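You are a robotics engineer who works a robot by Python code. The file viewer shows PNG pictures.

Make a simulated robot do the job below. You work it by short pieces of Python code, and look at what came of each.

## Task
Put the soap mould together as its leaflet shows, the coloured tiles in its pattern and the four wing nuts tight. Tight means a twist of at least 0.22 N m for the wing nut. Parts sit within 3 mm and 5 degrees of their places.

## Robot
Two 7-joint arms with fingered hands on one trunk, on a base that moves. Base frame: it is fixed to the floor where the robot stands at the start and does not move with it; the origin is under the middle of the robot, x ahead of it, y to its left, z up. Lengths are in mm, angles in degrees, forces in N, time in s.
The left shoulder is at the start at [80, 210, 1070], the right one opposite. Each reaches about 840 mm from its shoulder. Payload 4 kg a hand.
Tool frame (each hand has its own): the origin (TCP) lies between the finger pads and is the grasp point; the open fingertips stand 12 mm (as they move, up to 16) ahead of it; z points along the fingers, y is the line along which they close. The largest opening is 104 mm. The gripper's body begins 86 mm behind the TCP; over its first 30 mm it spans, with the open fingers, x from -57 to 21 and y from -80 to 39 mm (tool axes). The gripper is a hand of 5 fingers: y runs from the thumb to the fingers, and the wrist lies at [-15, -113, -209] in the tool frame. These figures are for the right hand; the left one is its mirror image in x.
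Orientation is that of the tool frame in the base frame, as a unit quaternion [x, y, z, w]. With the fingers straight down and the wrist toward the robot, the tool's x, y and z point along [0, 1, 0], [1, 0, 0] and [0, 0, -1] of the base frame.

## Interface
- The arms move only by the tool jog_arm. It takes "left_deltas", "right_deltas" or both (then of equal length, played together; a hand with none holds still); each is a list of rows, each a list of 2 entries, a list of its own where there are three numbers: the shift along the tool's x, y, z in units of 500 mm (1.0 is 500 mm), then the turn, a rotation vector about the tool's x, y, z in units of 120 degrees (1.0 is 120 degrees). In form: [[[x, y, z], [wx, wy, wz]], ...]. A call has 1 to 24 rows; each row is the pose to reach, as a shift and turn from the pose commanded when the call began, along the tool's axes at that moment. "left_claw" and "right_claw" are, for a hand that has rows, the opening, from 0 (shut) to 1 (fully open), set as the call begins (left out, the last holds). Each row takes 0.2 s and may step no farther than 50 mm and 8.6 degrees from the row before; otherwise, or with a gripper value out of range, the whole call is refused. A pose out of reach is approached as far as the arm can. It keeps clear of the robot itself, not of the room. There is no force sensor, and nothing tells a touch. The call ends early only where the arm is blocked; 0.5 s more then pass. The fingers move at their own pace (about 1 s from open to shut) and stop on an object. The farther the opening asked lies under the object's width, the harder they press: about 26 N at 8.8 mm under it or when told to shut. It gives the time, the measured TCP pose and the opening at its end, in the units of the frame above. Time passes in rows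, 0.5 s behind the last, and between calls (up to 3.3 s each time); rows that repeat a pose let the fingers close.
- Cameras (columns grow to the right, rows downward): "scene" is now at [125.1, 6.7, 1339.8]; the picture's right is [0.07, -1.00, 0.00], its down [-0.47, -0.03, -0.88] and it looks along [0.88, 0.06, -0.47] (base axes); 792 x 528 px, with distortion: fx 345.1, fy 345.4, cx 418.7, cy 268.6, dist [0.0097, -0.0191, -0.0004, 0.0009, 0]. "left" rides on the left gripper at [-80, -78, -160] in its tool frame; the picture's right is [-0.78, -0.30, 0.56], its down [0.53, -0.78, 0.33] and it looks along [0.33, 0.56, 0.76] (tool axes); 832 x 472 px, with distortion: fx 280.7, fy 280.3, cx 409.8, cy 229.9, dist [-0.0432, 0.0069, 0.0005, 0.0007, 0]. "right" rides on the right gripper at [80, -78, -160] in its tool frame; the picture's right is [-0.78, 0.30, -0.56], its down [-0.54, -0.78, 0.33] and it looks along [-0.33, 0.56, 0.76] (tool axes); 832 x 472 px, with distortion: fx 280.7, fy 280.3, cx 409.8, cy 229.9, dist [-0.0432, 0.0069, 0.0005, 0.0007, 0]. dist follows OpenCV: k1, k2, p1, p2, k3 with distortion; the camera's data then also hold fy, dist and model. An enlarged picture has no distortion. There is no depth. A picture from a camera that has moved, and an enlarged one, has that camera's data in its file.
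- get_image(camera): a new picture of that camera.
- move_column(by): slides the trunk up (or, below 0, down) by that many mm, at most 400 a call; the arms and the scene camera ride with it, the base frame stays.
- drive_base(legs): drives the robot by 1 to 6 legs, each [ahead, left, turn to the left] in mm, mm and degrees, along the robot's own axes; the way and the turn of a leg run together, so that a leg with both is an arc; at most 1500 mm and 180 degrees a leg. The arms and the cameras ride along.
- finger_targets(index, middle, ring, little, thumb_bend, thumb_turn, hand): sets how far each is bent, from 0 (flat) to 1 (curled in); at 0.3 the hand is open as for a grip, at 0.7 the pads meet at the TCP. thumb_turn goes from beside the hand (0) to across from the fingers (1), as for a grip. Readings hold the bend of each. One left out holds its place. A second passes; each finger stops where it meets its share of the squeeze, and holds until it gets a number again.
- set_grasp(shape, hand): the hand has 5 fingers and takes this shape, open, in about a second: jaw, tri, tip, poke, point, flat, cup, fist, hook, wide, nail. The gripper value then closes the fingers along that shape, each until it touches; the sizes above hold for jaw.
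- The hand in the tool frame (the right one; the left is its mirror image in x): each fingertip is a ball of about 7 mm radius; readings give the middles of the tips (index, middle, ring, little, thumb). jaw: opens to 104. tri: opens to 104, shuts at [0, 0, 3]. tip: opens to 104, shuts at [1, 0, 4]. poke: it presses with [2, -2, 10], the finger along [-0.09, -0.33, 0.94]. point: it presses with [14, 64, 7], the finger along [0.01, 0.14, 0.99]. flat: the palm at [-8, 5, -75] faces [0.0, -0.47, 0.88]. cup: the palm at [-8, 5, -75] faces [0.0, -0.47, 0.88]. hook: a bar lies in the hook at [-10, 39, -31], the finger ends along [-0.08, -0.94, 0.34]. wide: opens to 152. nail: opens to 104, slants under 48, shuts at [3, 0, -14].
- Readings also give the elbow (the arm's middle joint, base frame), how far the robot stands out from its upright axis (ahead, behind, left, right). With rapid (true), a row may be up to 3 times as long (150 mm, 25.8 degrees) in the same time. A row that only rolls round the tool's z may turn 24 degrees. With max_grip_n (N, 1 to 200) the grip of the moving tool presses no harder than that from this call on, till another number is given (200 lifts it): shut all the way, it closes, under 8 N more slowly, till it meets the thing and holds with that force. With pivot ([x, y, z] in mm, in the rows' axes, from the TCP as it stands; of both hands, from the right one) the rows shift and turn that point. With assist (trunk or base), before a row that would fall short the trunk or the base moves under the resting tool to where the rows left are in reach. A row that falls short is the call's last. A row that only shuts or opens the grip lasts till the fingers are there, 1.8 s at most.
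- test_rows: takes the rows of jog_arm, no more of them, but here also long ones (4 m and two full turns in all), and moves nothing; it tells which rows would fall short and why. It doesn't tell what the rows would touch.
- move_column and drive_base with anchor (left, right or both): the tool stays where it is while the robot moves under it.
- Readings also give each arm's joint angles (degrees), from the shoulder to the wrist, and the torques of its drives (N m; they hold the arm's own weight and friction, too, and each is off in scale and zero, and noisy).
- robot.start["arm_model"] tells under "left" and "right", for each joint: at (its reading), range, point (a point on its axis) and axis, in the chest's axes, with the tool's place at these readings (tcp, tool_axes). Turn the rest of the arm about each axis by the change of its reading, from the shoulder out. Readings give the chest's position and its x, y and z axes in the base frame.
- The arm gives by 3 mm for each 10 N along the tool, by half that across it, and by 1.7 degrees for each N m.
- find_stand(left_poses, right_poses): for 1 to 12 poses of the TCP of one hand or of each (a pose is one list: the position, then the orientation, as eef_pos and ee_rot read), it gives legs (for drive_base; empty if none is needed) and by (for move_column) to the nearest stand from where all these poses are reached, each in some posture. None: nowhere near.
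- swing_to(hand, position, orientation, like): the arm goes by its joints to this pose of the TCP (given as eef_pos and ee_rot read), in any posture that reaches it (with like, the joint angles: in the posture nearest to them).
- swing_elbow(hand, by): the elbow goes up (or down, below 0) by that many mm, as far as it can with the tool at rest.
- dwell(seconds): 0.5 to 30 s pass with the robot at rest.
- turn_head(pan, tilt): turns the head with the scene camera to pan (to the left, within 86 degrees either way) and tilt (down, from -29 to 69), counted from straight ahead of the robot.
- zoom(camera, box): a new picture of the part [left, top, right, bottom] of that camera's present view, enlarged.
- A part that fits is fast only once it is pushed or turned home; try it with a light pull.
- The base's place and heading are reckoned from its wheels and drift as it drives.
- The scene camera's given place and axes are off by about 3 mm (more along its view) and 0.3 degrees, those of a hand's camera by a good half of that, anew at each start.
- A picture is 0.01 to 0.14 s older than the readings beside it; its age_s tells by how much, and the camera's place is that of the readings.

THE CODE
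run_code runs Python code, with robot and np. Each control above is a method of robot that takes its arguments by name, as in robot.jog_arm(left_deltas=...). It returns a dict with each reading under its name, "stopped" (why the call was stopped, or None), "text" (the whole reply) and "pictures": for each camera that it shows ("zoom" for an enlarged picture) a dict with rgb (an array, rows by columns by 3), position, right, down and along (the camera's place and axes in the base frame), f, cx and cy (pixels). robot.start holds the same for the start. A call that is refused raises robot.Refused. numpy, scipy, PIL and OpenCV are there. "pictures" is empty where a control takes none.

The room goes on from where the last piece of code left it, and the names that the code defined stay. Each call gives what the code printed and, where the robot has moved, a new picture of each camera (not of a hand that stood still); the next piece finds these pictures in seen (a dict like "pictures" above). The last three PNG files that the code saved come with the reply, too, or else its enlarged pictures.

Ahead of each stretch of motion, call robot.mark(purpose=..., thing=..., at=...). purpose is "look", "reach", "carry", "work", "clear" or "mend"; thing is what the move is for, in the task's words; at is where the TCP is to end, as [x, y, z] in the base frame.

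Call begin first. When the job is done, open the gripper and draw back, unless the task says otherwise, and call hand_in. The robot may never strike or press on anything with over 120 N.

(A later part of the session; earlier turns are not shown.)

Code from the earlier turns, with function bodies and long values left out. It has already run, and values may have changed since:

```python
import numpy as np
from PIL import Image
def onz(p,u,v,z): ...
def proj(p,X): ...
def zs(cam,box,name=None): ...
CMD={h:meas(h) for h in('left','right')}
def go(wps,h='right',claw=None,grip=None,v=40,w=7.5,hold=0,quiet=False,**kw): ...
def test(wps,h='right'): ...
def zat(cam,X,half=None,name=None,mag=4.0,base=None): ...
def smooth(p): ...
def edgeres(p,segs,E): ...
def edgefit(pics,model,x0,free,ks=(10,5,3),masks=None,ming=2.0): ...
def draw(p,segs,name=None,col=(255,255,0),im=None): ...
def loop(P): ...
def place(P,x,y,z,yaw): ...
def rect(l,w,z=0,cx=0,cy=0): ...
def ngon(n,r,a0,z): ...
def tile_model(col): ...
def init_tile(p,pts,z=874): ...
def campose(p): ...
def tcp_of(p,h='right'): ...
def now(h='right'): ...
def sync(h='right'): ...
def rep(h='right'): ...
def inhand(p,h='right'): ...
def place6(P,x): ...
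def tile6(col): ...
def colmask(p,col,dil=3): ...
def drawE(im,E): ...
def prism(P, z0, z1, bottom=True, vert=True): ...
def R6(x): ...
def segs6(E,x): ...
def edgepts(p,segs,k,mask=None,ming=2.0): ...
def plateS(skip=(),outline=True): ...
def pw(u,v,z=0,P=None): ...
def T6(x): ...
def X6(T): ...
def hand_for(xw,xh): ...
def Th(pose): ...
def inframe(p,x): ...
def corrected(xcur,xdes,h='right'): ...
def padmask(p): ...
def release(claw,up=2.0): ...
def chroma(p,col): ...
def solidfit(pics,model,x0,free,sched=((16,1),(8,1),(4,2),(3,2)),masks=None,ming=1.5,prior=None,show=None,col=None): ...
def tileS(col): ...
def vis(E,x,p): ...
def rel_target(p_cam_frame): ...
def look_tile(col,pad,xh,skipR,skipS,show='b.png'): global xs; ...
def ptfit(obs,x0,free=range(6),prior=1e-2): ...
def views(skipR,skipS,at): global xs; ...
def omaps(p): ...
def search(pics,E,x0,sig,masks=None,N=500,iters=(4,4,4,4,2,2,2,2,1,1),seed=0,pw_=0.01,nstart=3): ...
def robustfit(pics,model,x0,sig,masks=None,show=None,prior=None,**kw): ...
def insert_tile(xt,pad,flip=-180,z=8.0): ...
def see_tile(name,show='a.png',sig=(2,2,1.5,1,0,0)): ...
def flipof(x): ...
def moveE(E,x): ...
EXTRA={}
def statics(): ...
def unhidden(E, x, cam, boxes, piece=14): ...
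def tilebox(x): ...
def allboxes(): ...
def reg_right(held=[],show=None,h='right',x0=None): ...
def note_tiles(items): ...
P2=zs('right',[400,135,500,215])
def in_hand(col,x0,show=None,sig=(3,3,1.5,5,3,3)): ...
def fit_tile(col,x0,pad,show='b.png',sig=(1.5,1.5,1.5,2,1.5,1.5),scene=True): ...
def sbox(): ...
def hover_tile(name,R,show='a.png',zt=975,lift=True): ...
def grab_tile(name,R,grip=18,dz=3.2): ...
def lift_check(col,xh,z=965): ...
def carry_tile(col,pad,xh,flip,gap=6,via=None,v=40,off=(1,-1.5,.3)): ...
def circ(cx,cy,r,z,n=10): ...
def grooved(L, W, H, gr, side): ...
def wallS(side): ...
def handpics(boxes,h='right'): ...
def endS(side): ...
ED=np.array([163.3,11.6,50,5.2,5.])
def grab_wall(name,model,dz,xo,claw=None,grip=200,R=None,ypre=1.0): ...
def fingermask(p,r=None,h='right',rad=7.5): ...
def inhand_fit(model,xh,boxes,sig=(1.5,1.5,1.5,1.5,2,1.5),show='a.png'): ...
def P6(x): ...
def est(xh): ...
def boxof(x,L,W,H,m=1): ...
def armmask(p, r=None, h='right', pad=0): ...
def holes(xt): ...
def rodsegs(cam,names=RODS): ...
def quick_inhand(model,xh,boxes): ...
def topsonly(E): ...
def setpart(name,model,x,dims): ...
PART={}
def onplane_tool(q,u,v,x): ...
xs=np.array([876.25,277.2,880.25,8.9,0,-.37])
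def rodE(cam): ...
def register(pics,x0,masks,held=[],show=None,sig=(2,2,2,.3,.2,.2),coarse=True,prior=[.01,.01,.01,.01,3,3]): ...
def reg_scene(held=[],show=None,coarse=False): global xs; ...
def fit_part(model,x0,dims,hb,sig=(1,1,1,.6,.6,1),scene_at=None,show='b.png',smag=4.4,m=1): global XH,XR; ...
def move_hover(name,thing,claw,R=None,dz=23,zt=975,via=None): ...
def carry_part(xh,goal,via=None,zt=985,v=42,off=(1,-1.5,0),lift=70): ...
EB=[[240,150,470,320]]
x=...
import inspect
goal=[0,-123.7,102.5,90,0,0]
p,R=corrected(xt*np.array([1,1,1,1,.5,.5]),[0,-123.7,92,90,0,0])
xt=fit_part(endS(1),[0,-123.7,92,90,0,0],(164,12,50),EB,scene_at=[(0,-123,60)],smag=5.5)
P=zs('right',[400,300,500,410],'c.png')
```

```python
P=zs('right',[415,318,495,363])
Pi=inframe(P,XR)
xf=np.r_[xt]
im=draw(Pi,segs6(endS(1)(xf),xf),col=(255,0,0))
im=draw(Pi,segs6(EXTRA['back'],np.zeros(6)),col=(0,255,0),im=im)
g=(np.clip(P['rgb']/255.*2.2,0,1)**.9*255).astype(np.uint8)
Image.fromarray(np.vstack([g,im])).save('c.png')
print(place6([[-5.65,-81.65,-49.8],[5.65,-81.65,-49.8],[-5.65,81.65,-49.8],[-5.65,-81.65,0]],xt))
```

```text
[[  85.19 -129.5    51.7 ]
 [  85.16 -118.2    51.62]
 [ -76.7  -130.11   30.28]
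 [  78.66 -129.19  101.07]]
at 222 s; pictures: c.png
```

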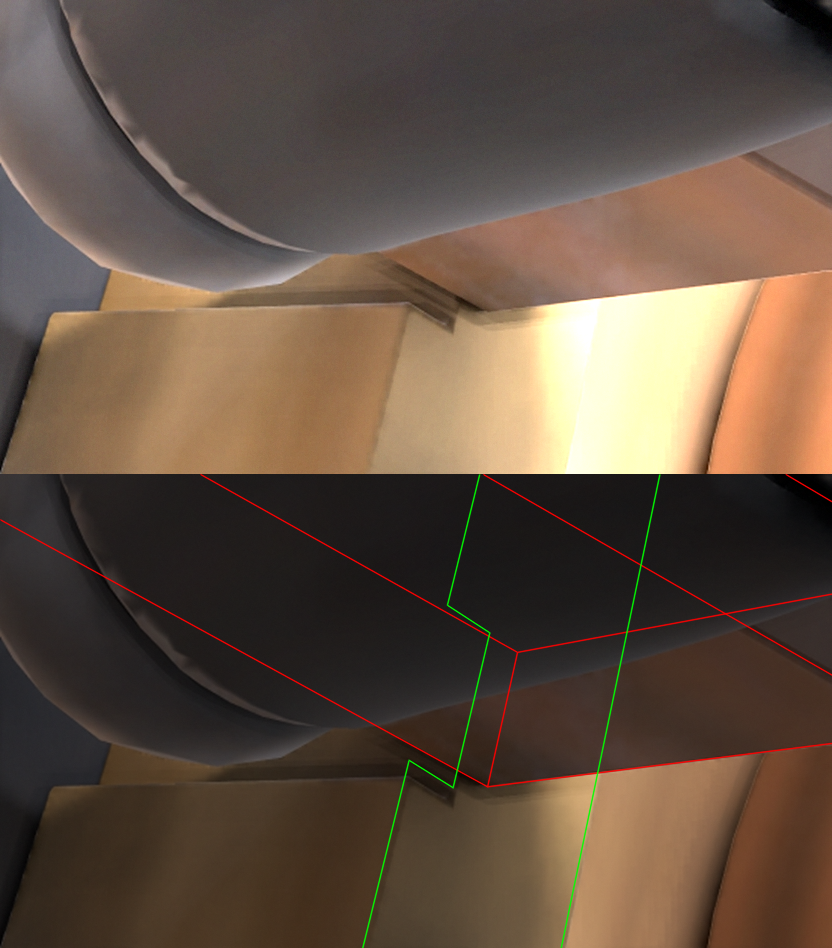

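```python
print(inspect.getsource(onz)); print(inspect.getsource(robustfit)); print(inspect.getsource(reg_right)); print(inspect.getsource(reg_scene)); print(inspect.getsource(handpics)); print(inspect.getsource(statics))
print(onz(Pi,(408,302),50),onz(Pi,(452,330),50),onz(Pi,(485,311),50.3),onz(Pi,(51,313),0))
P2=zs('right',[215,205,335,273]); P2i=inframe(P2,XR)
im=draw(P2i,segs6(endS(1)(xf),xf),col=(255,0,0))
im=draw(P2i,segs6(EXTRA['front'],np.zeros(6)),col=(0,255,0),im=im)
g=(np.clip(P2['rgb']/255.*1.5,0,1)**.9*255).astype(np.uint8)
Image.fromarray(np.vstack([g,im])).save('c.png')
```

```text
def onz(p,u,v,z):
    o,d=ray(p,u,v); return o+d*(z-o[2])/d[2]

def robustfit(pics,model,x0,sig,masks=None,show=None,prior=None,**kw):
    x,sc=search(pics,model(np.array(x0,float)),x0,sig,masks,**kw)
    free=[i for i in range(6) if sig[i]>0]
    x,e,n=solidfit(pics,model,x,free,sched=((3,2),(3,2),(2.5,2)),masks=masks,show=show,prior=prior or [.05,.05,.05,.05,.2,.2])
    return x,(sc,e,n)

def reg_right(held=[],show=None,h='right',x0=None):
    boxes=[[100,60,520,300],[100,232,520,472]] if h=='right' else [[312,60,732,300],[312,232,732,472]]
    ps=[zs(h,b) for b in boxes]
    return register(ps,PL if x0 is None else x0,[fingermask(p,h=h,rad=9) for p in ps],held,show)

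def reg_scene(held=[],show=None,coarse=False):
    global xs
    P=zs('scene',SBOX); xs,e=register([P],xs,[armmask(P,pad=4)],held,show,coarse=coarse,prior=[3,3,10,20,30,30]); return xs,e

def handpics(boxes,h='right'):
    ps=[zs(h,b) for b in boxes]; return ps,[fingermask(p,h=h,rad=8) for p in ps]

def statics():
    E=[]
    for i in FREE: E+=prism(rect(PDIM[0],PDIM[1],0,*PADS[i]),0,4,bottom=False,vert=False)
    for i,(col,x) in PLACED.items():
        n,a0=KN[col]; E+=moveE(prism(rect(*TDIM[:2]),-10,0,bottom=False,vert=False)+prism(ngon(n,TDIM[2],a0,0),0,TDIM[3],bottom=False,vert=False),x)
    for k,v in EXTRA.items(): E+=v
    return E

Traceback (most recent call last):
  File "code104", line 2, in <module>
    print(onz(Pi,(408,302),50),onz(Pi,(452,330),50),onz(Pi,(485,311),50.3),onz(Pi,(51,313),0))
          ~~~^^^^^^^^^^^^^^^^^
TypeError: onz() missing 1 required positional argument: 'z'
at 222 s; pictures: none, as the robot has not moved
```

```python
print(onz(Pi,408,302,50),onz(Pi,452,330,50),onz(Pi,485,311,50.3),onz(Pi,51,313,0))
P2=zs('right',[215,205,335,273]); P2i=inframe(P2,XR)
im=draw(P2i,segs6(endS(1)(xf),xf),col=(255,0,0))
im=draw(P2i,segs6(EXTRA['front'],np.zeros(6)),col=(0,255,0),im=im)
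g=(np.clip(P2['rgb']/255.*1.5,0,1)**.9*255).astype(np.uint8)
Image.fromarray(np.vstack([g,im])).save('c.png')
P3=zs('right',[395,318,515,400]); P3i=inframe(P3,XR)
im=(np.clip(P3['rgb']/255.*1.8,0,1)**.9*255).astype(np.uint8)
im=draw(P3i,segs6(wallS(-1)(PART['back']),PART['back']),col=(0,255,0),im=im)
im=draw(P3i,rodsegs() if callable(rodsegs) else rodsegs,col=(255,0,0),im=im,name='d.png')
```

```text
[  78.49 -131.64   50.  ] [  83.49 -131.68   50.  ] [  86.1  -128.96   50.3 ] [  78.86 -131.82    0.  ]
Traceback (most recent call last):
  File "code105", line 10, in <module>
    im=draw(P3i,rodsegs() if callable(rodsegs) else rodsegs,col=(255,0,0),im=im,name='d.png')
                ~~~~~~~^^
TypeError: rodsegs() missing 1 required positional argument: 'cam'
at 222 s; pictures: c.png
```

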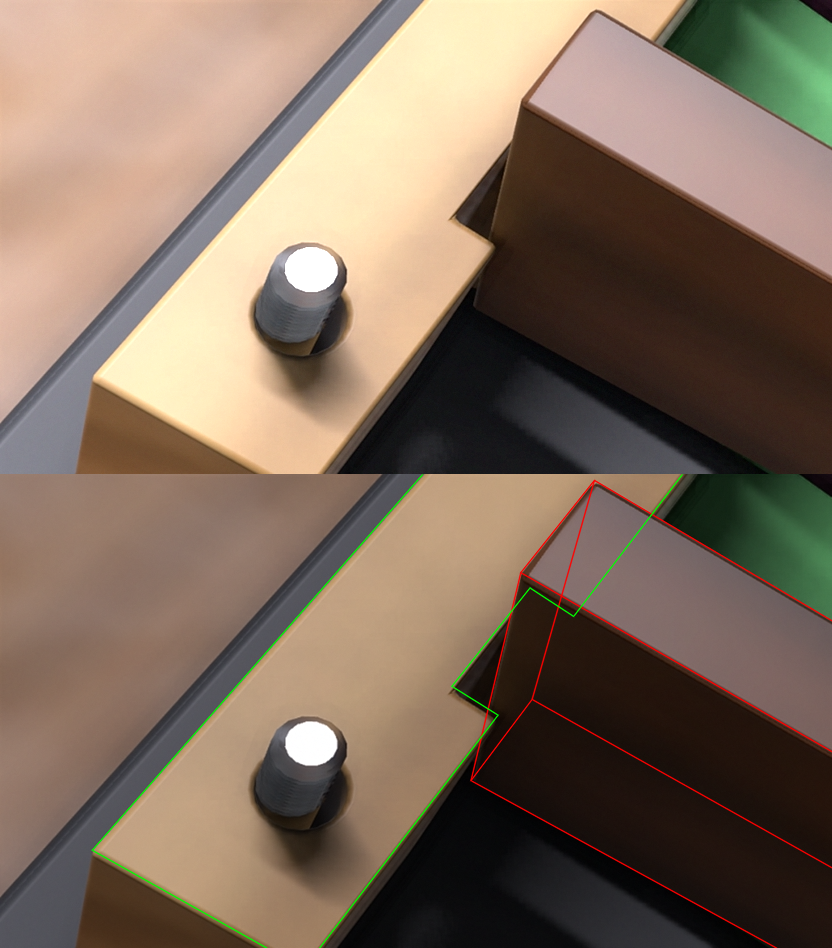

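```python
goal=[0,-124.6,102.5,89.4,0,0]
p,R=corrected(xt,goal)
robot.mark(purpose='mend',thing='end wall',at=[round(v) for v in p])
pm,Rm=corrected(xt,[-1.2,-123.9,98,90.1,-3.7,0.2])
test([(pm,Rm),(p,R)])
go([(pm,Rm,4),(p,R,3)],w=2)
xt=fit_part(endS(1),goal,(164,12,50),EB,scene_at=[(0,-123,70)],smag=5.5,sig=(1.5,1,1.5,.6,2.5,1))
def farend(xt,box=[415,318,495,363],name='c.png',wall='back',side=1):
    P=zs('right',box); Pi=inframe(P,XR)
    im=(np.clip(P['rgb']/255.*2.0,0,1)**.9*255).astype(np.uint8); g=im.copy()
    im=draw(Pi,segs6(endS(side)(xt),xt),col=(255,0,0),im=im)
    im=draw(Pi,segs6(EXTRA[wall],np.zeros(6)),col=(0,160,0),im=im)
    Image.fromarray(np.vstack([g,im])).save(name); return Pi
b=seen['right']; b=robot.get_image(camera='right')['pictures']['right']; u,v=proj(inframe(b,XR),[[80,-130,52]])[0]
Pi=farend(xt,[u-40,v-22,u+40,v+23])
```

```text
every row is in reach
right fingertips at the last pose, as now bent (base frame): [[886.0, 160.0, 965.0], [903.0, 162.0, 964.0], [933.0, 154.0, 1029.0], [945.0, 155.0, 1032.0], [898.0, 139.0, 965.0]]
right t=223.3 cam-tcp [898.51 154.7  968.57] yaw 100.8 errcam [0.34 2.56 0.38] errmeas [-0.17 -0.15 -0.29] rot [-0.16  0.03  0.09] grip 7.3 q [24, 29, -3, 72, 40, -94, -65] tq [-0.02, 12.43, 0.69, 5.82, 0.74, 0.09, 0.02] 
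R [877.92 275.14 878.49   8.71   0.27   0.23] (0.24, 0.22, 485)
S [876.49 277.29 880.02   9.04   0.05  -0.06] (0.0, 0.23, 669)
part [   1.63 -124.38  102.77   89.41    2.19    0.11] (np.float64(0.34), 0.15, 282) | in hand [-2.51  1.96 11.98 -2.77 -6.03  0.28]
at 223 s; pictures: scene, right, a.png, b.png, c.png
```

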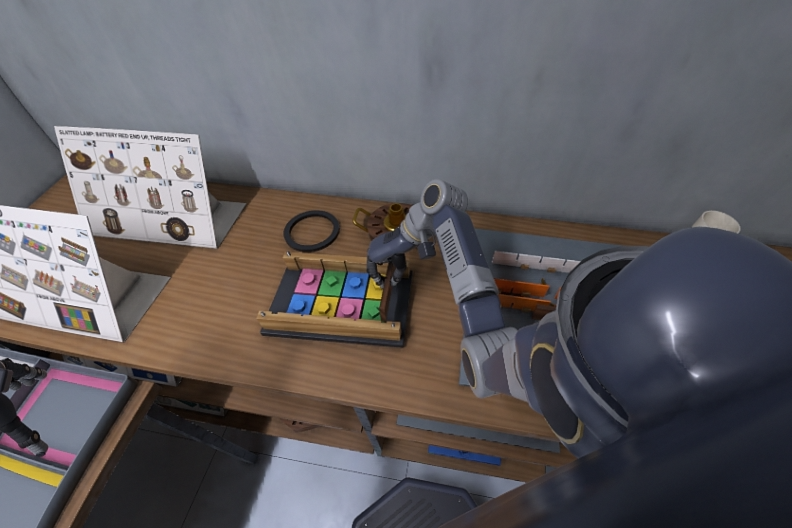

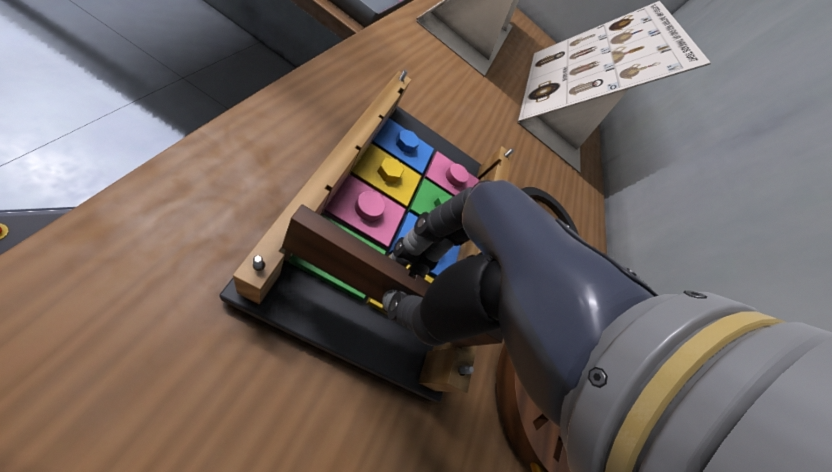

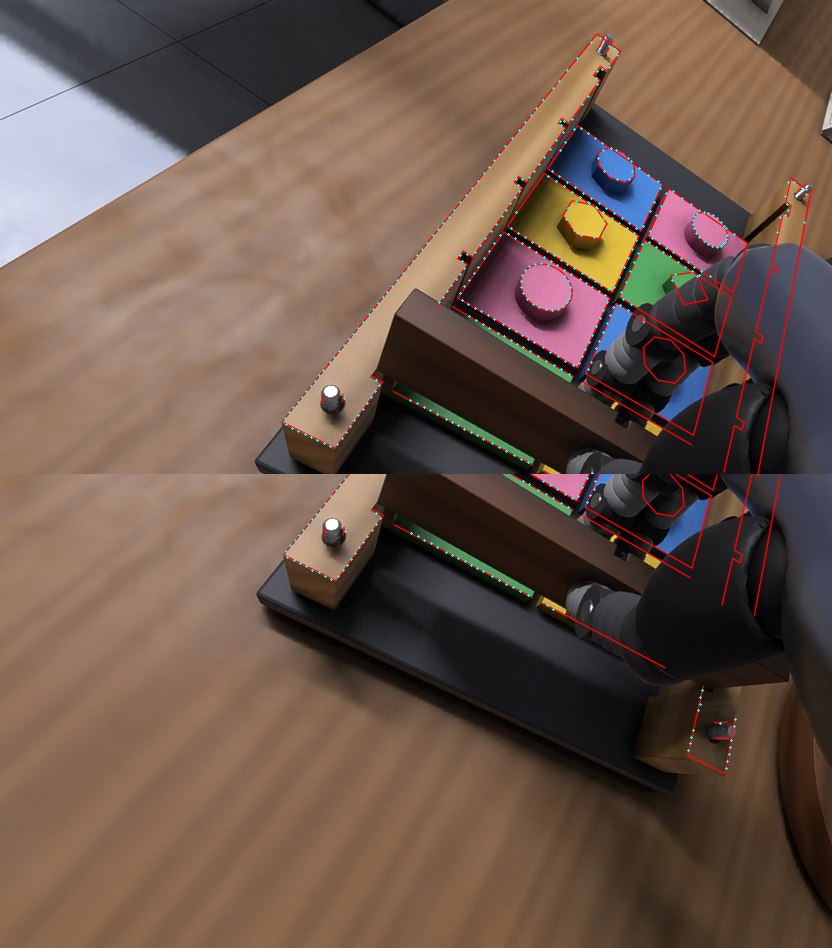

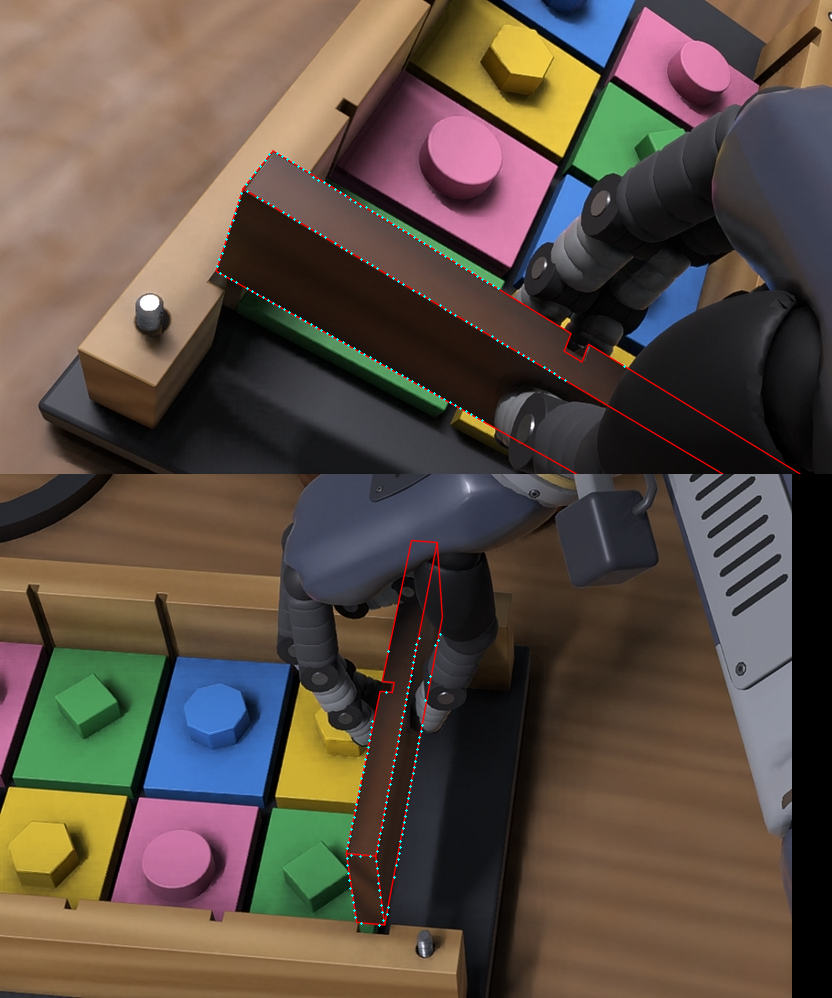

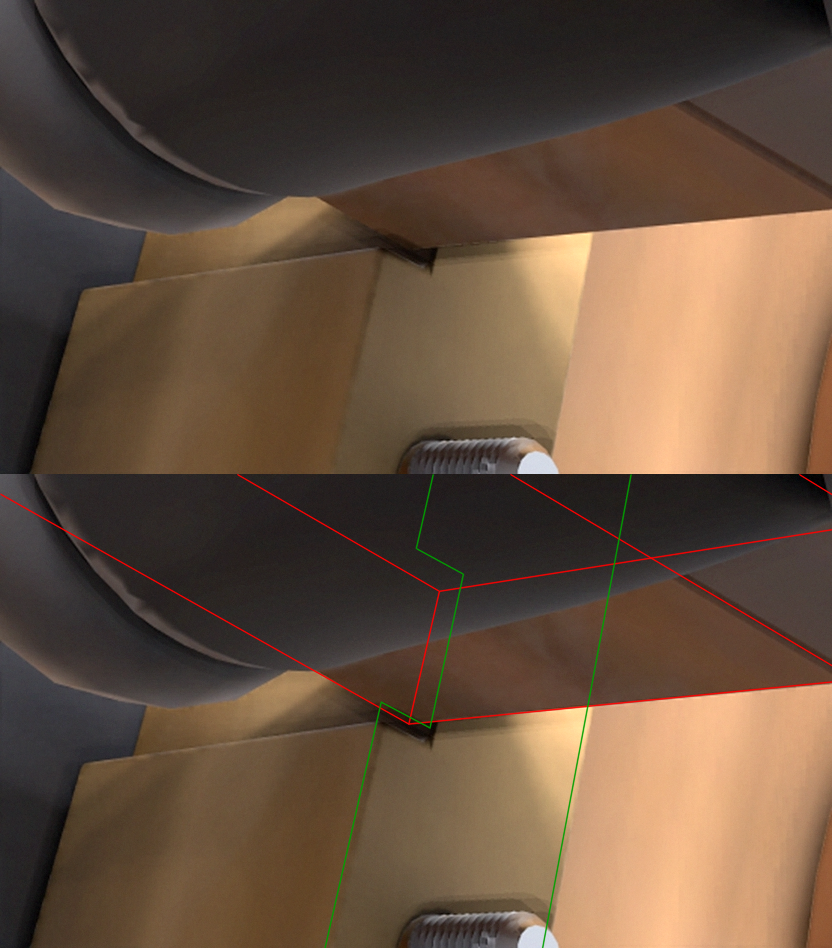

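```python
print('far',onz(Pi,380,246,50),onz(Pi,433,269,50),onz(Pi,425,247,50),onz(Pi,425,247,51),onz(Pi,425,247,52))
b=robot.get_image(camera='right')['pictures']['right']; u,v=proj(inframe(b,XR),[[-82,-128,54]])[0]
Pn=farend(xt,[u-40,v-22,u+40,v+23],'c.png','front')
P=zat('scene',xs[:3]+R6(xs)@np.array([-82,-124,54.]),mag=18); Ps=inframe(P,xs)
im=(np.clip(P['rgb']/255.*1.6,0,1)**.9*255).astype(np.uint8); g=im.copy()
im=draw(Ps,segs6(endS(1)(xt),xt),col=(255,0,0),im=im); im=draw(Ps,segs6(EXTRA['front'],np.zeros(6)),col=(0,160,0),im=im)
Image.fromarray(np.vstack([g,im])).save('d.png')
print(place6([[-5.65,-81.65,-49.8],[5.65,-81.65,-49.8],[-5.65,81.65,-49.8],[5.65,81.65,-49.8]],xt))
```

```text
far [  78.51 -131.83   50.  ] [  83.83 -131.47   50.  ] [  82.65 -130.15   50.  ] [  82.01 -130.5    51.  ] [  81.37 -130.85   52.  ]
[[  81.25 -130.95   49.89]
 [  81.36 -119.65   49.87]
 [ -81.92 -129.25   56.14]
 [ -81.81 -117.95   56.12]]
at 223 s; pictures: c.png, d.png
```

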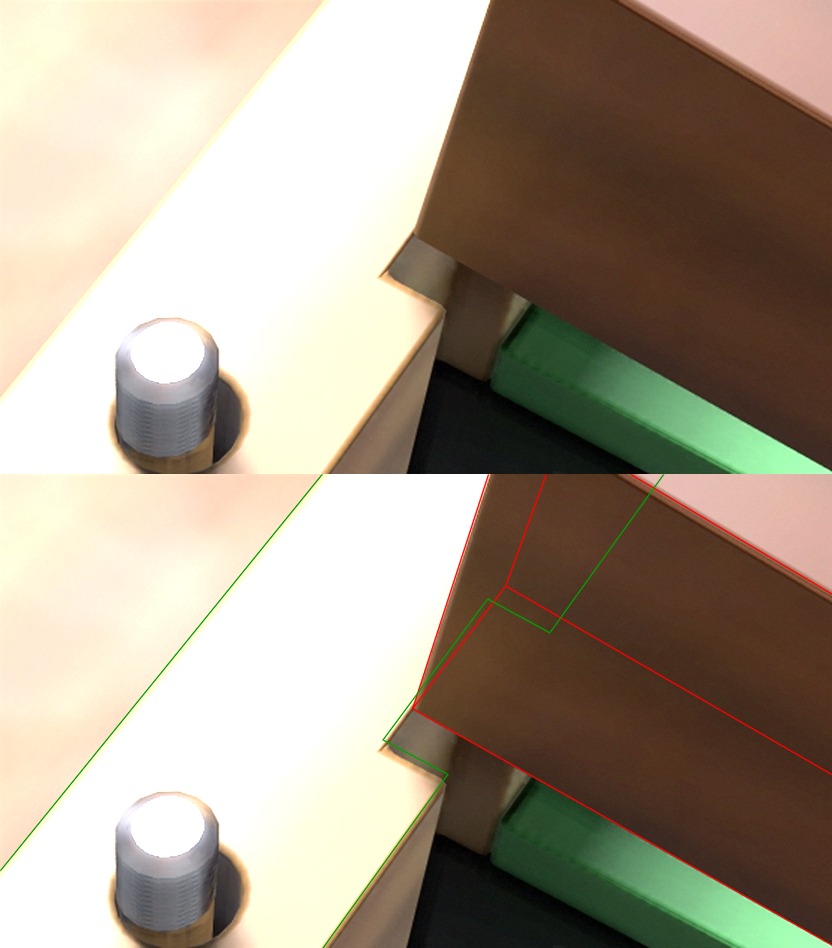

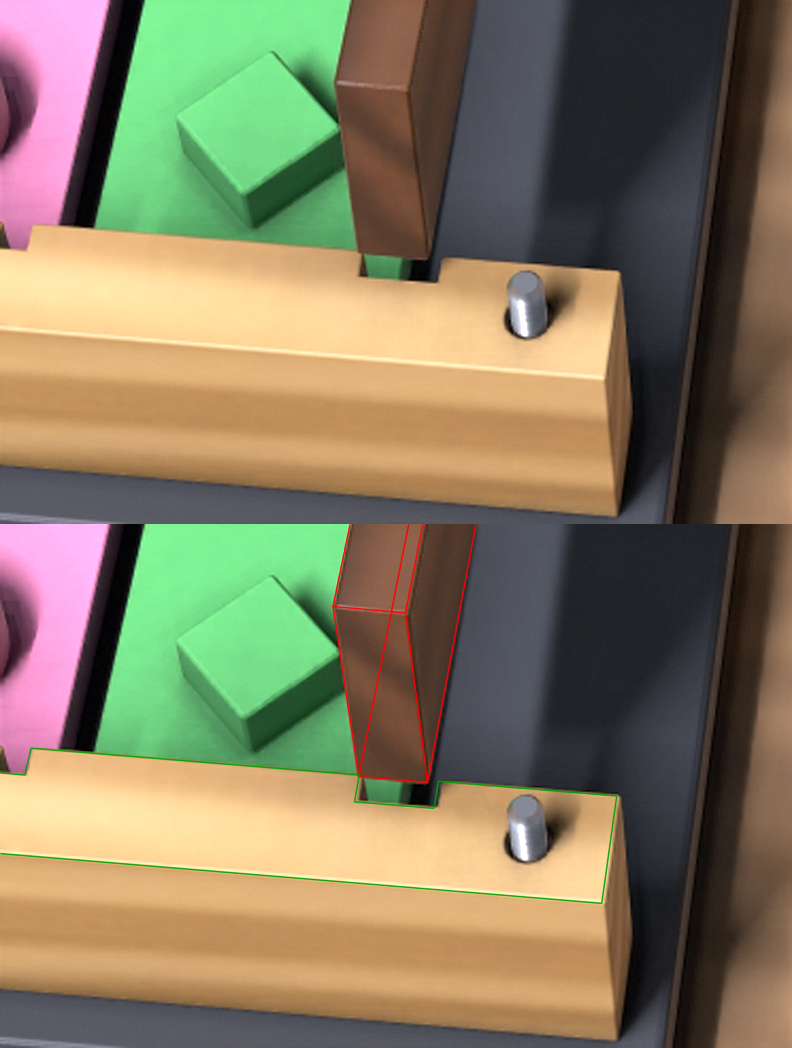

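```python
g1=[1.3,-124.85,102.5,89.41,1.8,0.1]; g2=[0.6,-124.85,97,89.41,1.0,0.1]; g3=[0.1,-124.8,91,89.41,0.3,0.1]
robot.mark(purpose='carry',thing='end wall',at=[898,152,914])
w=[corrected(xt,g)+(v,) for g,v in ((g1,2),(g2,2.8),(g3,3))]
go(w,w=2)
xt=fit_part(endS(1),g3,(164,12,50),EB,scene_at=[(0,-123,60)],smag=5.5,sig=(1.5,1,1.5,.6,3,1))
```

```text
right t=224.8 cam-tcp [897.54 153.02 957.33] yaw 100.8 errcam [0.38 1.46 0.88] errmeas [-0.66  0.44 -0.35] rot [-0.28  0.12  0.02] grip 7.4 q [24, 27, -3, 72, 39, -92, -67] tq [-0.3, 11.64, 0.62, 5.69, 0.66, 0.13, 0.01] 
R [878.44 274.29 878.88   8.69   0.14   0.23] (0.24, 0.25, 452)
S [876.5  277.35 880.02   9.04   0.06  -0.06] (0.0, 0.22, 658)
part [   1.59 -124.65   90.94   90.18    6.68    1.31] (np.float64(0.31), 0.16, 276) | in hand [-2.01  0.11 12.28 -2.11  0.25  1.59]
at 225 s; pictures: scene, right, a.png, b.png
```

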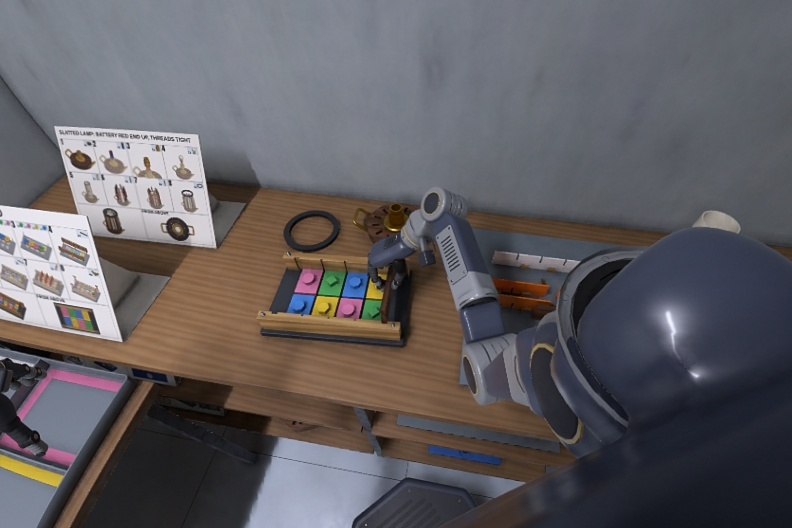

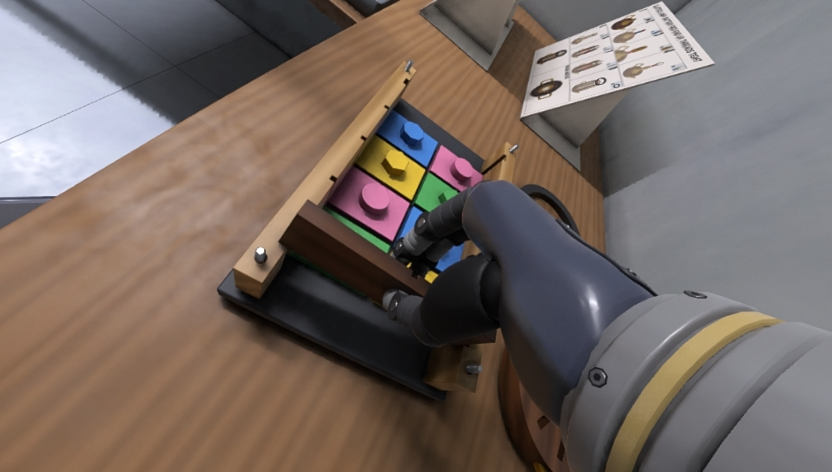

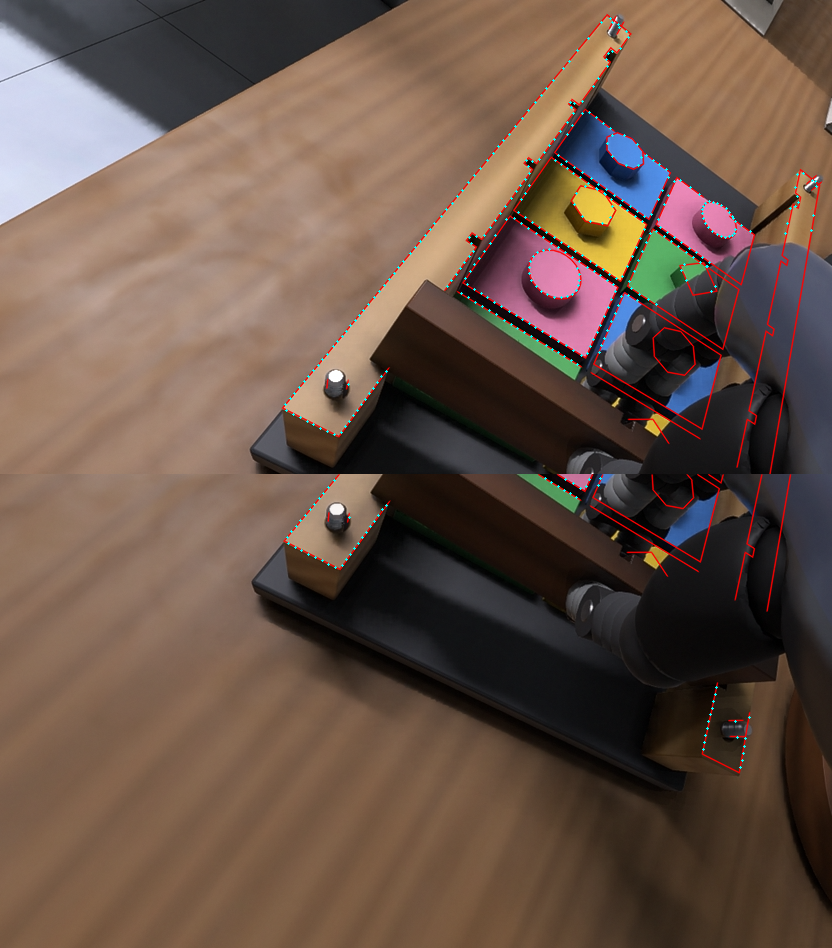

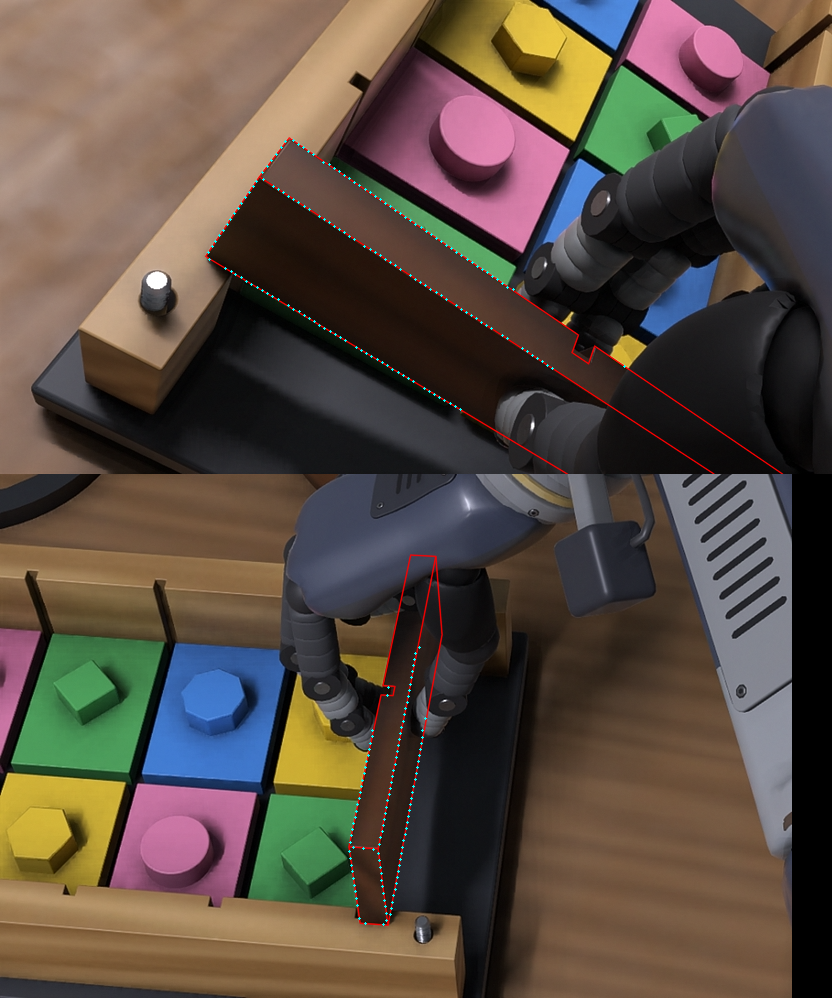

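```python
def corners(xt,L=163.3,W=11.3,H=49.8): return place6([[-W/2,-L/2,-H],[W/2,-L/2,-H],[-W/2,L/2,-H],[W/2,L/2,-H]],xt)
print(corners(xt))
def endviews(xt,v0=-124,side=1):
    b=robot.get_image(camera='right')['pictures']['right']; bi=inframe(b,XR); ims=[]; out=[]
    for X,wall in (([-82,v0-4,52],'front'),([80,v0-6,52],'back')):
        u,v=proj(bi,[X])[0]; P=zs('right',[u-40,v-22,u+40,v+23]); Pi=inframe(P,XR); out.append(Pi)
        im=(np.clip(P['rgb']/255.*(1.3 if wall=='front' else 2),0,1)**.9*255).astype(np.uint8)
        im=draw(Pi,segs6(endS(side)(xt),xt),col=(255,0,0),im=im); im=draw(Pi,segs6(EXTRA[wall],np.zeros(6)),col=(0,160,0),im=im); ims.append(im)
    Image.fromarray(np.vstack(ims)).save('c.png')
    P=zat('scene',xs[:3]+R6(xs)@np.array([-82,v0,54.]),mag=18); Ps=inframe(P,xs); out.append(Ps)
    im=(np.clip(P['rgb']/255.*1.4,0,1)**.9*255).astype(np.uint8); g=im.copy()
    im=draw(Ps,segs6(endS(side)(xt),xt),col=(255,0,0),im=im); im=draw(Ps,segs6(EXTRA['front'],np.zeros(6)),col=(0,160,0),im=im)
    Image.fromarray(np.vstack([g[100:430],im[100:430]])).save('d.png'); return out
EV=endviews(xt)
```

```text
[[  76.92 -131.41   32.13]
 [  76.88 -120.11   31.88]
 [ -85.28 -131.48   51.11]
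 [ -85.31 -120.19   50.86]]
at 225 s; pictures: c.png, d.png
```

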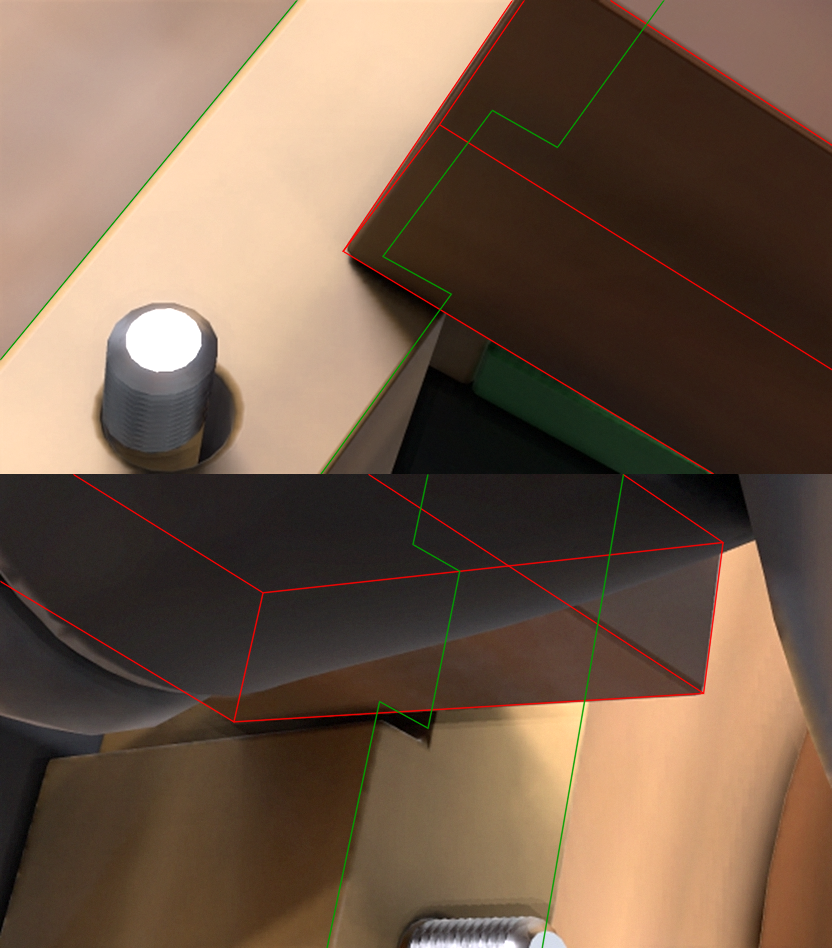

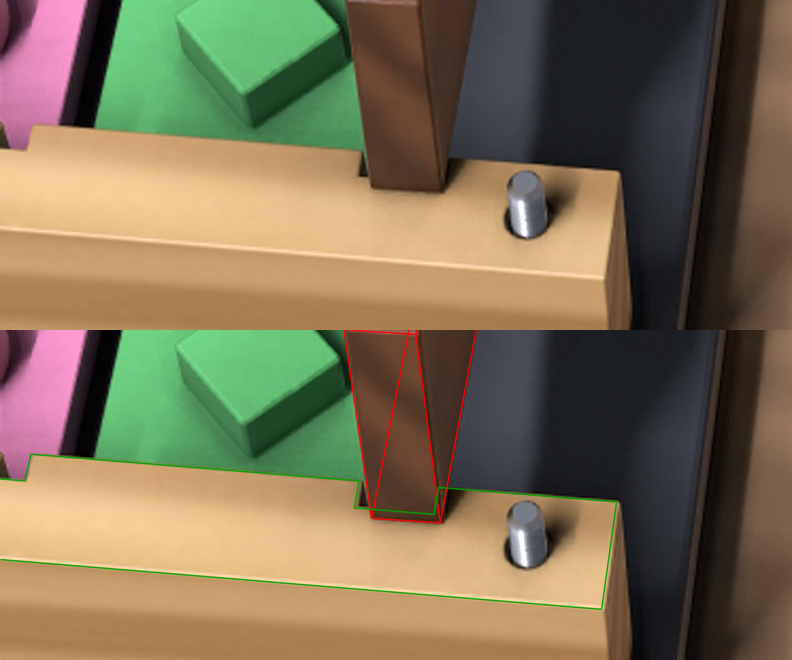

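```python
g1=[3.5,-124.2,95.3,89.5,4.0,0.4]; print(corners(np.array(g1)))
p,R=corrected(xt,g1); print(p-CMD['right'][0])
robot.mark(purpose='mend',thing='end wall',at=[round(v) for v in p])
go([(p,R,2)],w=1.2)
xt=fit_part(endS(1),np.array(g1)-[0,0,0,0,1,0],(164,12,50),EB,scene_at=[(0,-123,60)],smag=5.5,sig=(1.5,1,1.5,.6,2,1))
print(corners(xt)); EV=endviews(xt)
```

```text
[[  81.42 -130.92   39.97]
 [  81.52 -119.62   39.89]
 [ -81.47 -129.42   51.36]
 [ -81.38 -118.12   51.28]]
[2.43 1.03 4.39]
right t=225.8 cam-tcp [899.32 153.77 961.21] yaw 100.4 errcam [-0.27  1.17  0.36] errmeas [-0.19  0.31 -0.95] rot [0.04 0.18 0.21] grip 7.4 q [24, 26, -3, 75, 39, -91, -68] tq [-0.06, 12.87, 0.71, 6.12, 0.67, 0.25, 0.01] 
R [877.45 274.64 878.72   8.76   0.18   0.35] (0.25, 0.23, 498)
S [876.47 277.23 880.02   9.04   0.07  -0.06] (0.0, 0.22, 663)
part [   3.05 -124.76   95.21   89.73    2.68    0.48] (np.float64(0.3), 0.18, 289) | in hand [-1.89  0.49 12.37 -2.04 -0.96  1.96]
[[  82.25 -131.24   41.69]
 [  82.31 -119.94   41.6 ]
 [ -80.87 -130.4    49.33]
 [ -80.81 -119.1    49.23]]
at 226 s; pictures: scene, right, b.png, c.png, d.png
```

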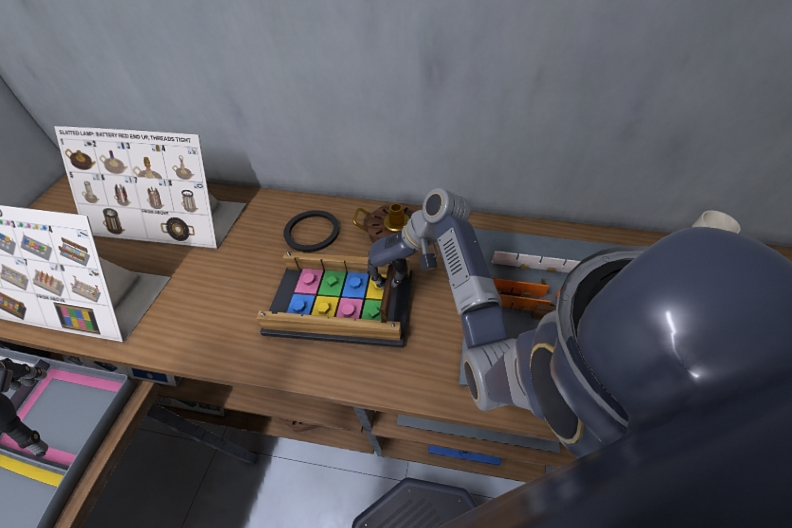

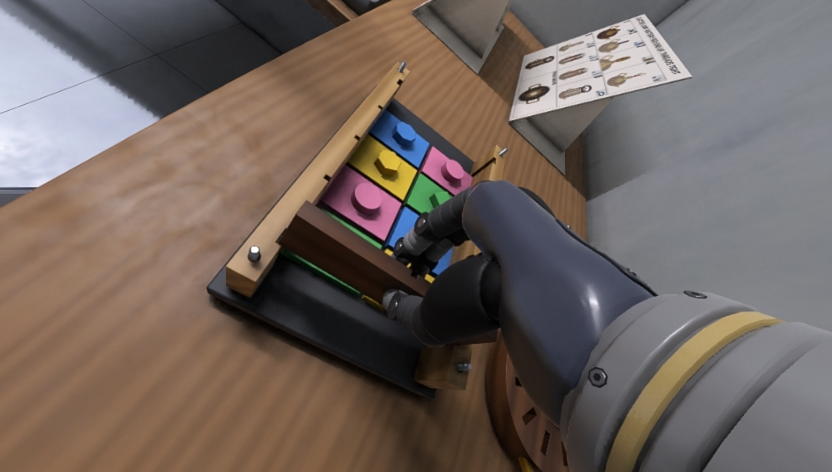

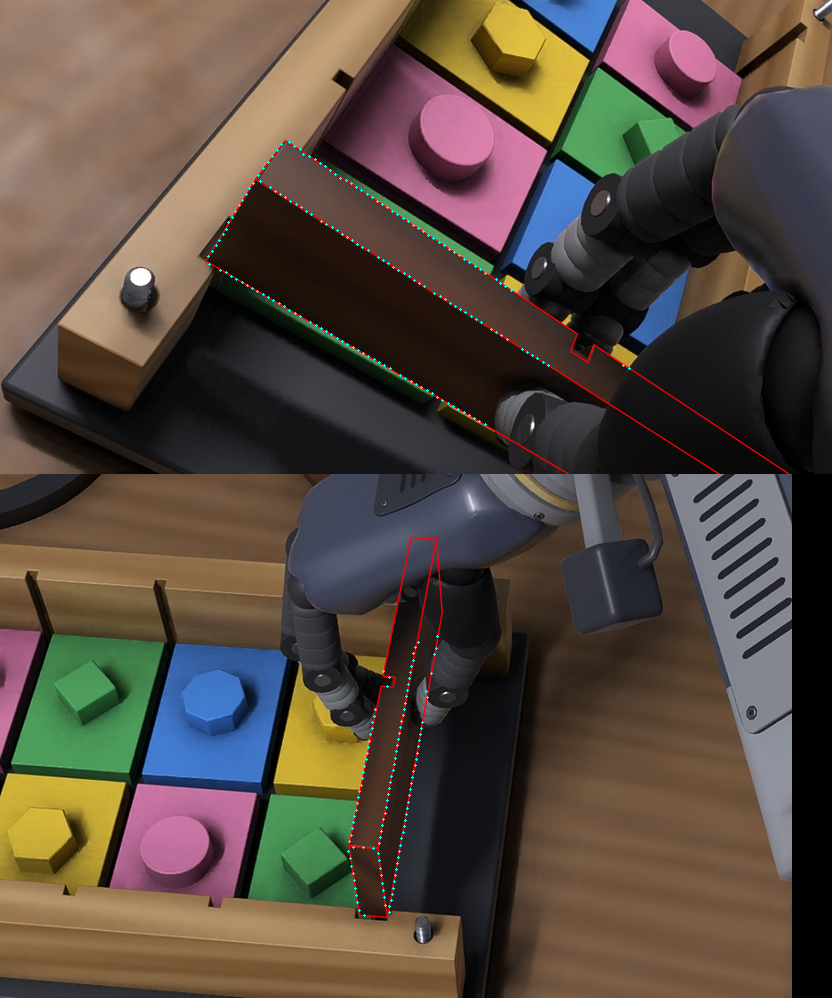

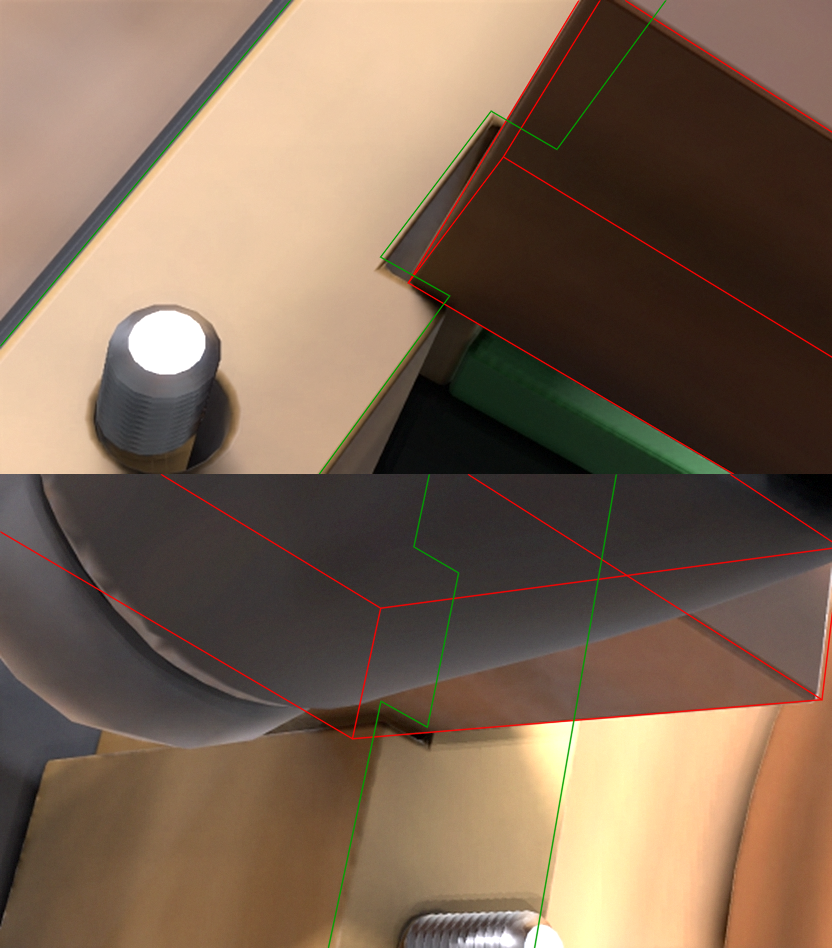

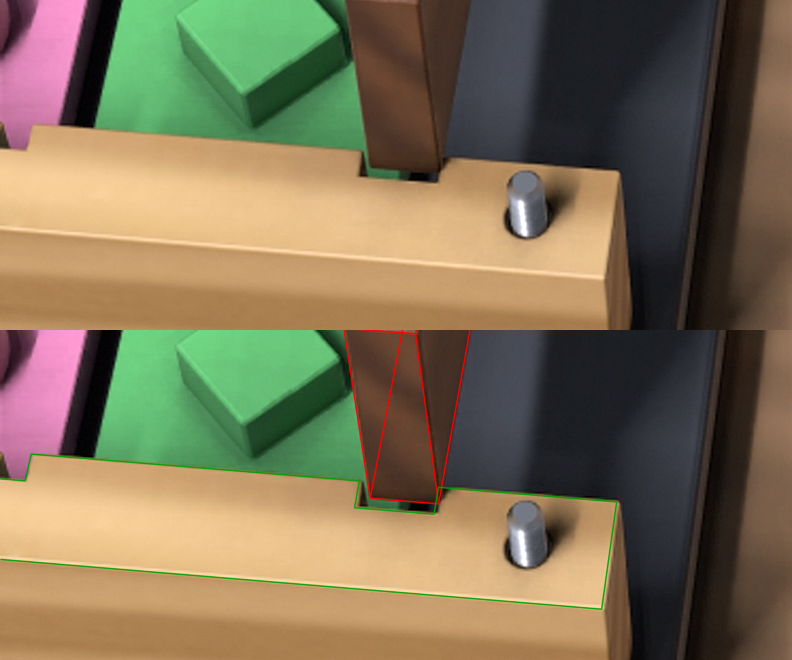

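```python
g1=[1.9,-124.25,96.3,89.45,2.0,0.3]; g2=[0.7,-124.25,92.5,89.45,0.7,0.3]; print(corners(np.array(g1)))
go([corrected(xt,g1)+(1,),corrected(xt,g2)+(2,)],w=1.2)
xt=fit_part(endS(1),np.array(g2),(164,12,50),EB,scene_at=[(0,-123,60)],smag=5.5,sig=(1.5,1,1.5,.6,2,1))
print(corners(xt)); EV=endviews(xt)
```

```text
[[  81.7  -130.94   43.71]
 [  81.81 -119.64   43.65]
 [ -81.49 -129.35   49.41]
 [ -81.38 -118.05   49.35]]
right t=227.8 cam-tcp [896.68 154.6  958.9 ] yaw 100.1 errcam [-0.96  1.74  0.71] errmeas [-0.74 -0.05 -0.99] rot [-0.12  0.27  0.12] grip 7.4 q [24, 24, -3, 77, 38, -89, -68] tq [-1.04, 11.88, 0.08, 6.51, 0.9, 0.28, 0.11] 
R [876.79 273.94 879.39   8.8    0.19   0.54] (0.23, 0.22, 463)
S [876.55 277.29 880.03   9.04   0.07  -0.06] (0.0, 0.2, 658)
part [   0.42 -122.53   92.     89.56   -0.07    2.3 ] (np.float64(0.28), 0.17, 280) | in hand [-1.48  0.6  12.11 -1.85 -1.66  3.81]
[[  82.07 -130.79   42.57]
 [  82.15 -119.5    42.12]
 [ -81.23 -129.56   42.36]
 [ -81.14 -118.27   41.91]]
at 228 s; pictures: scene, b.png, c.png, d.png
```

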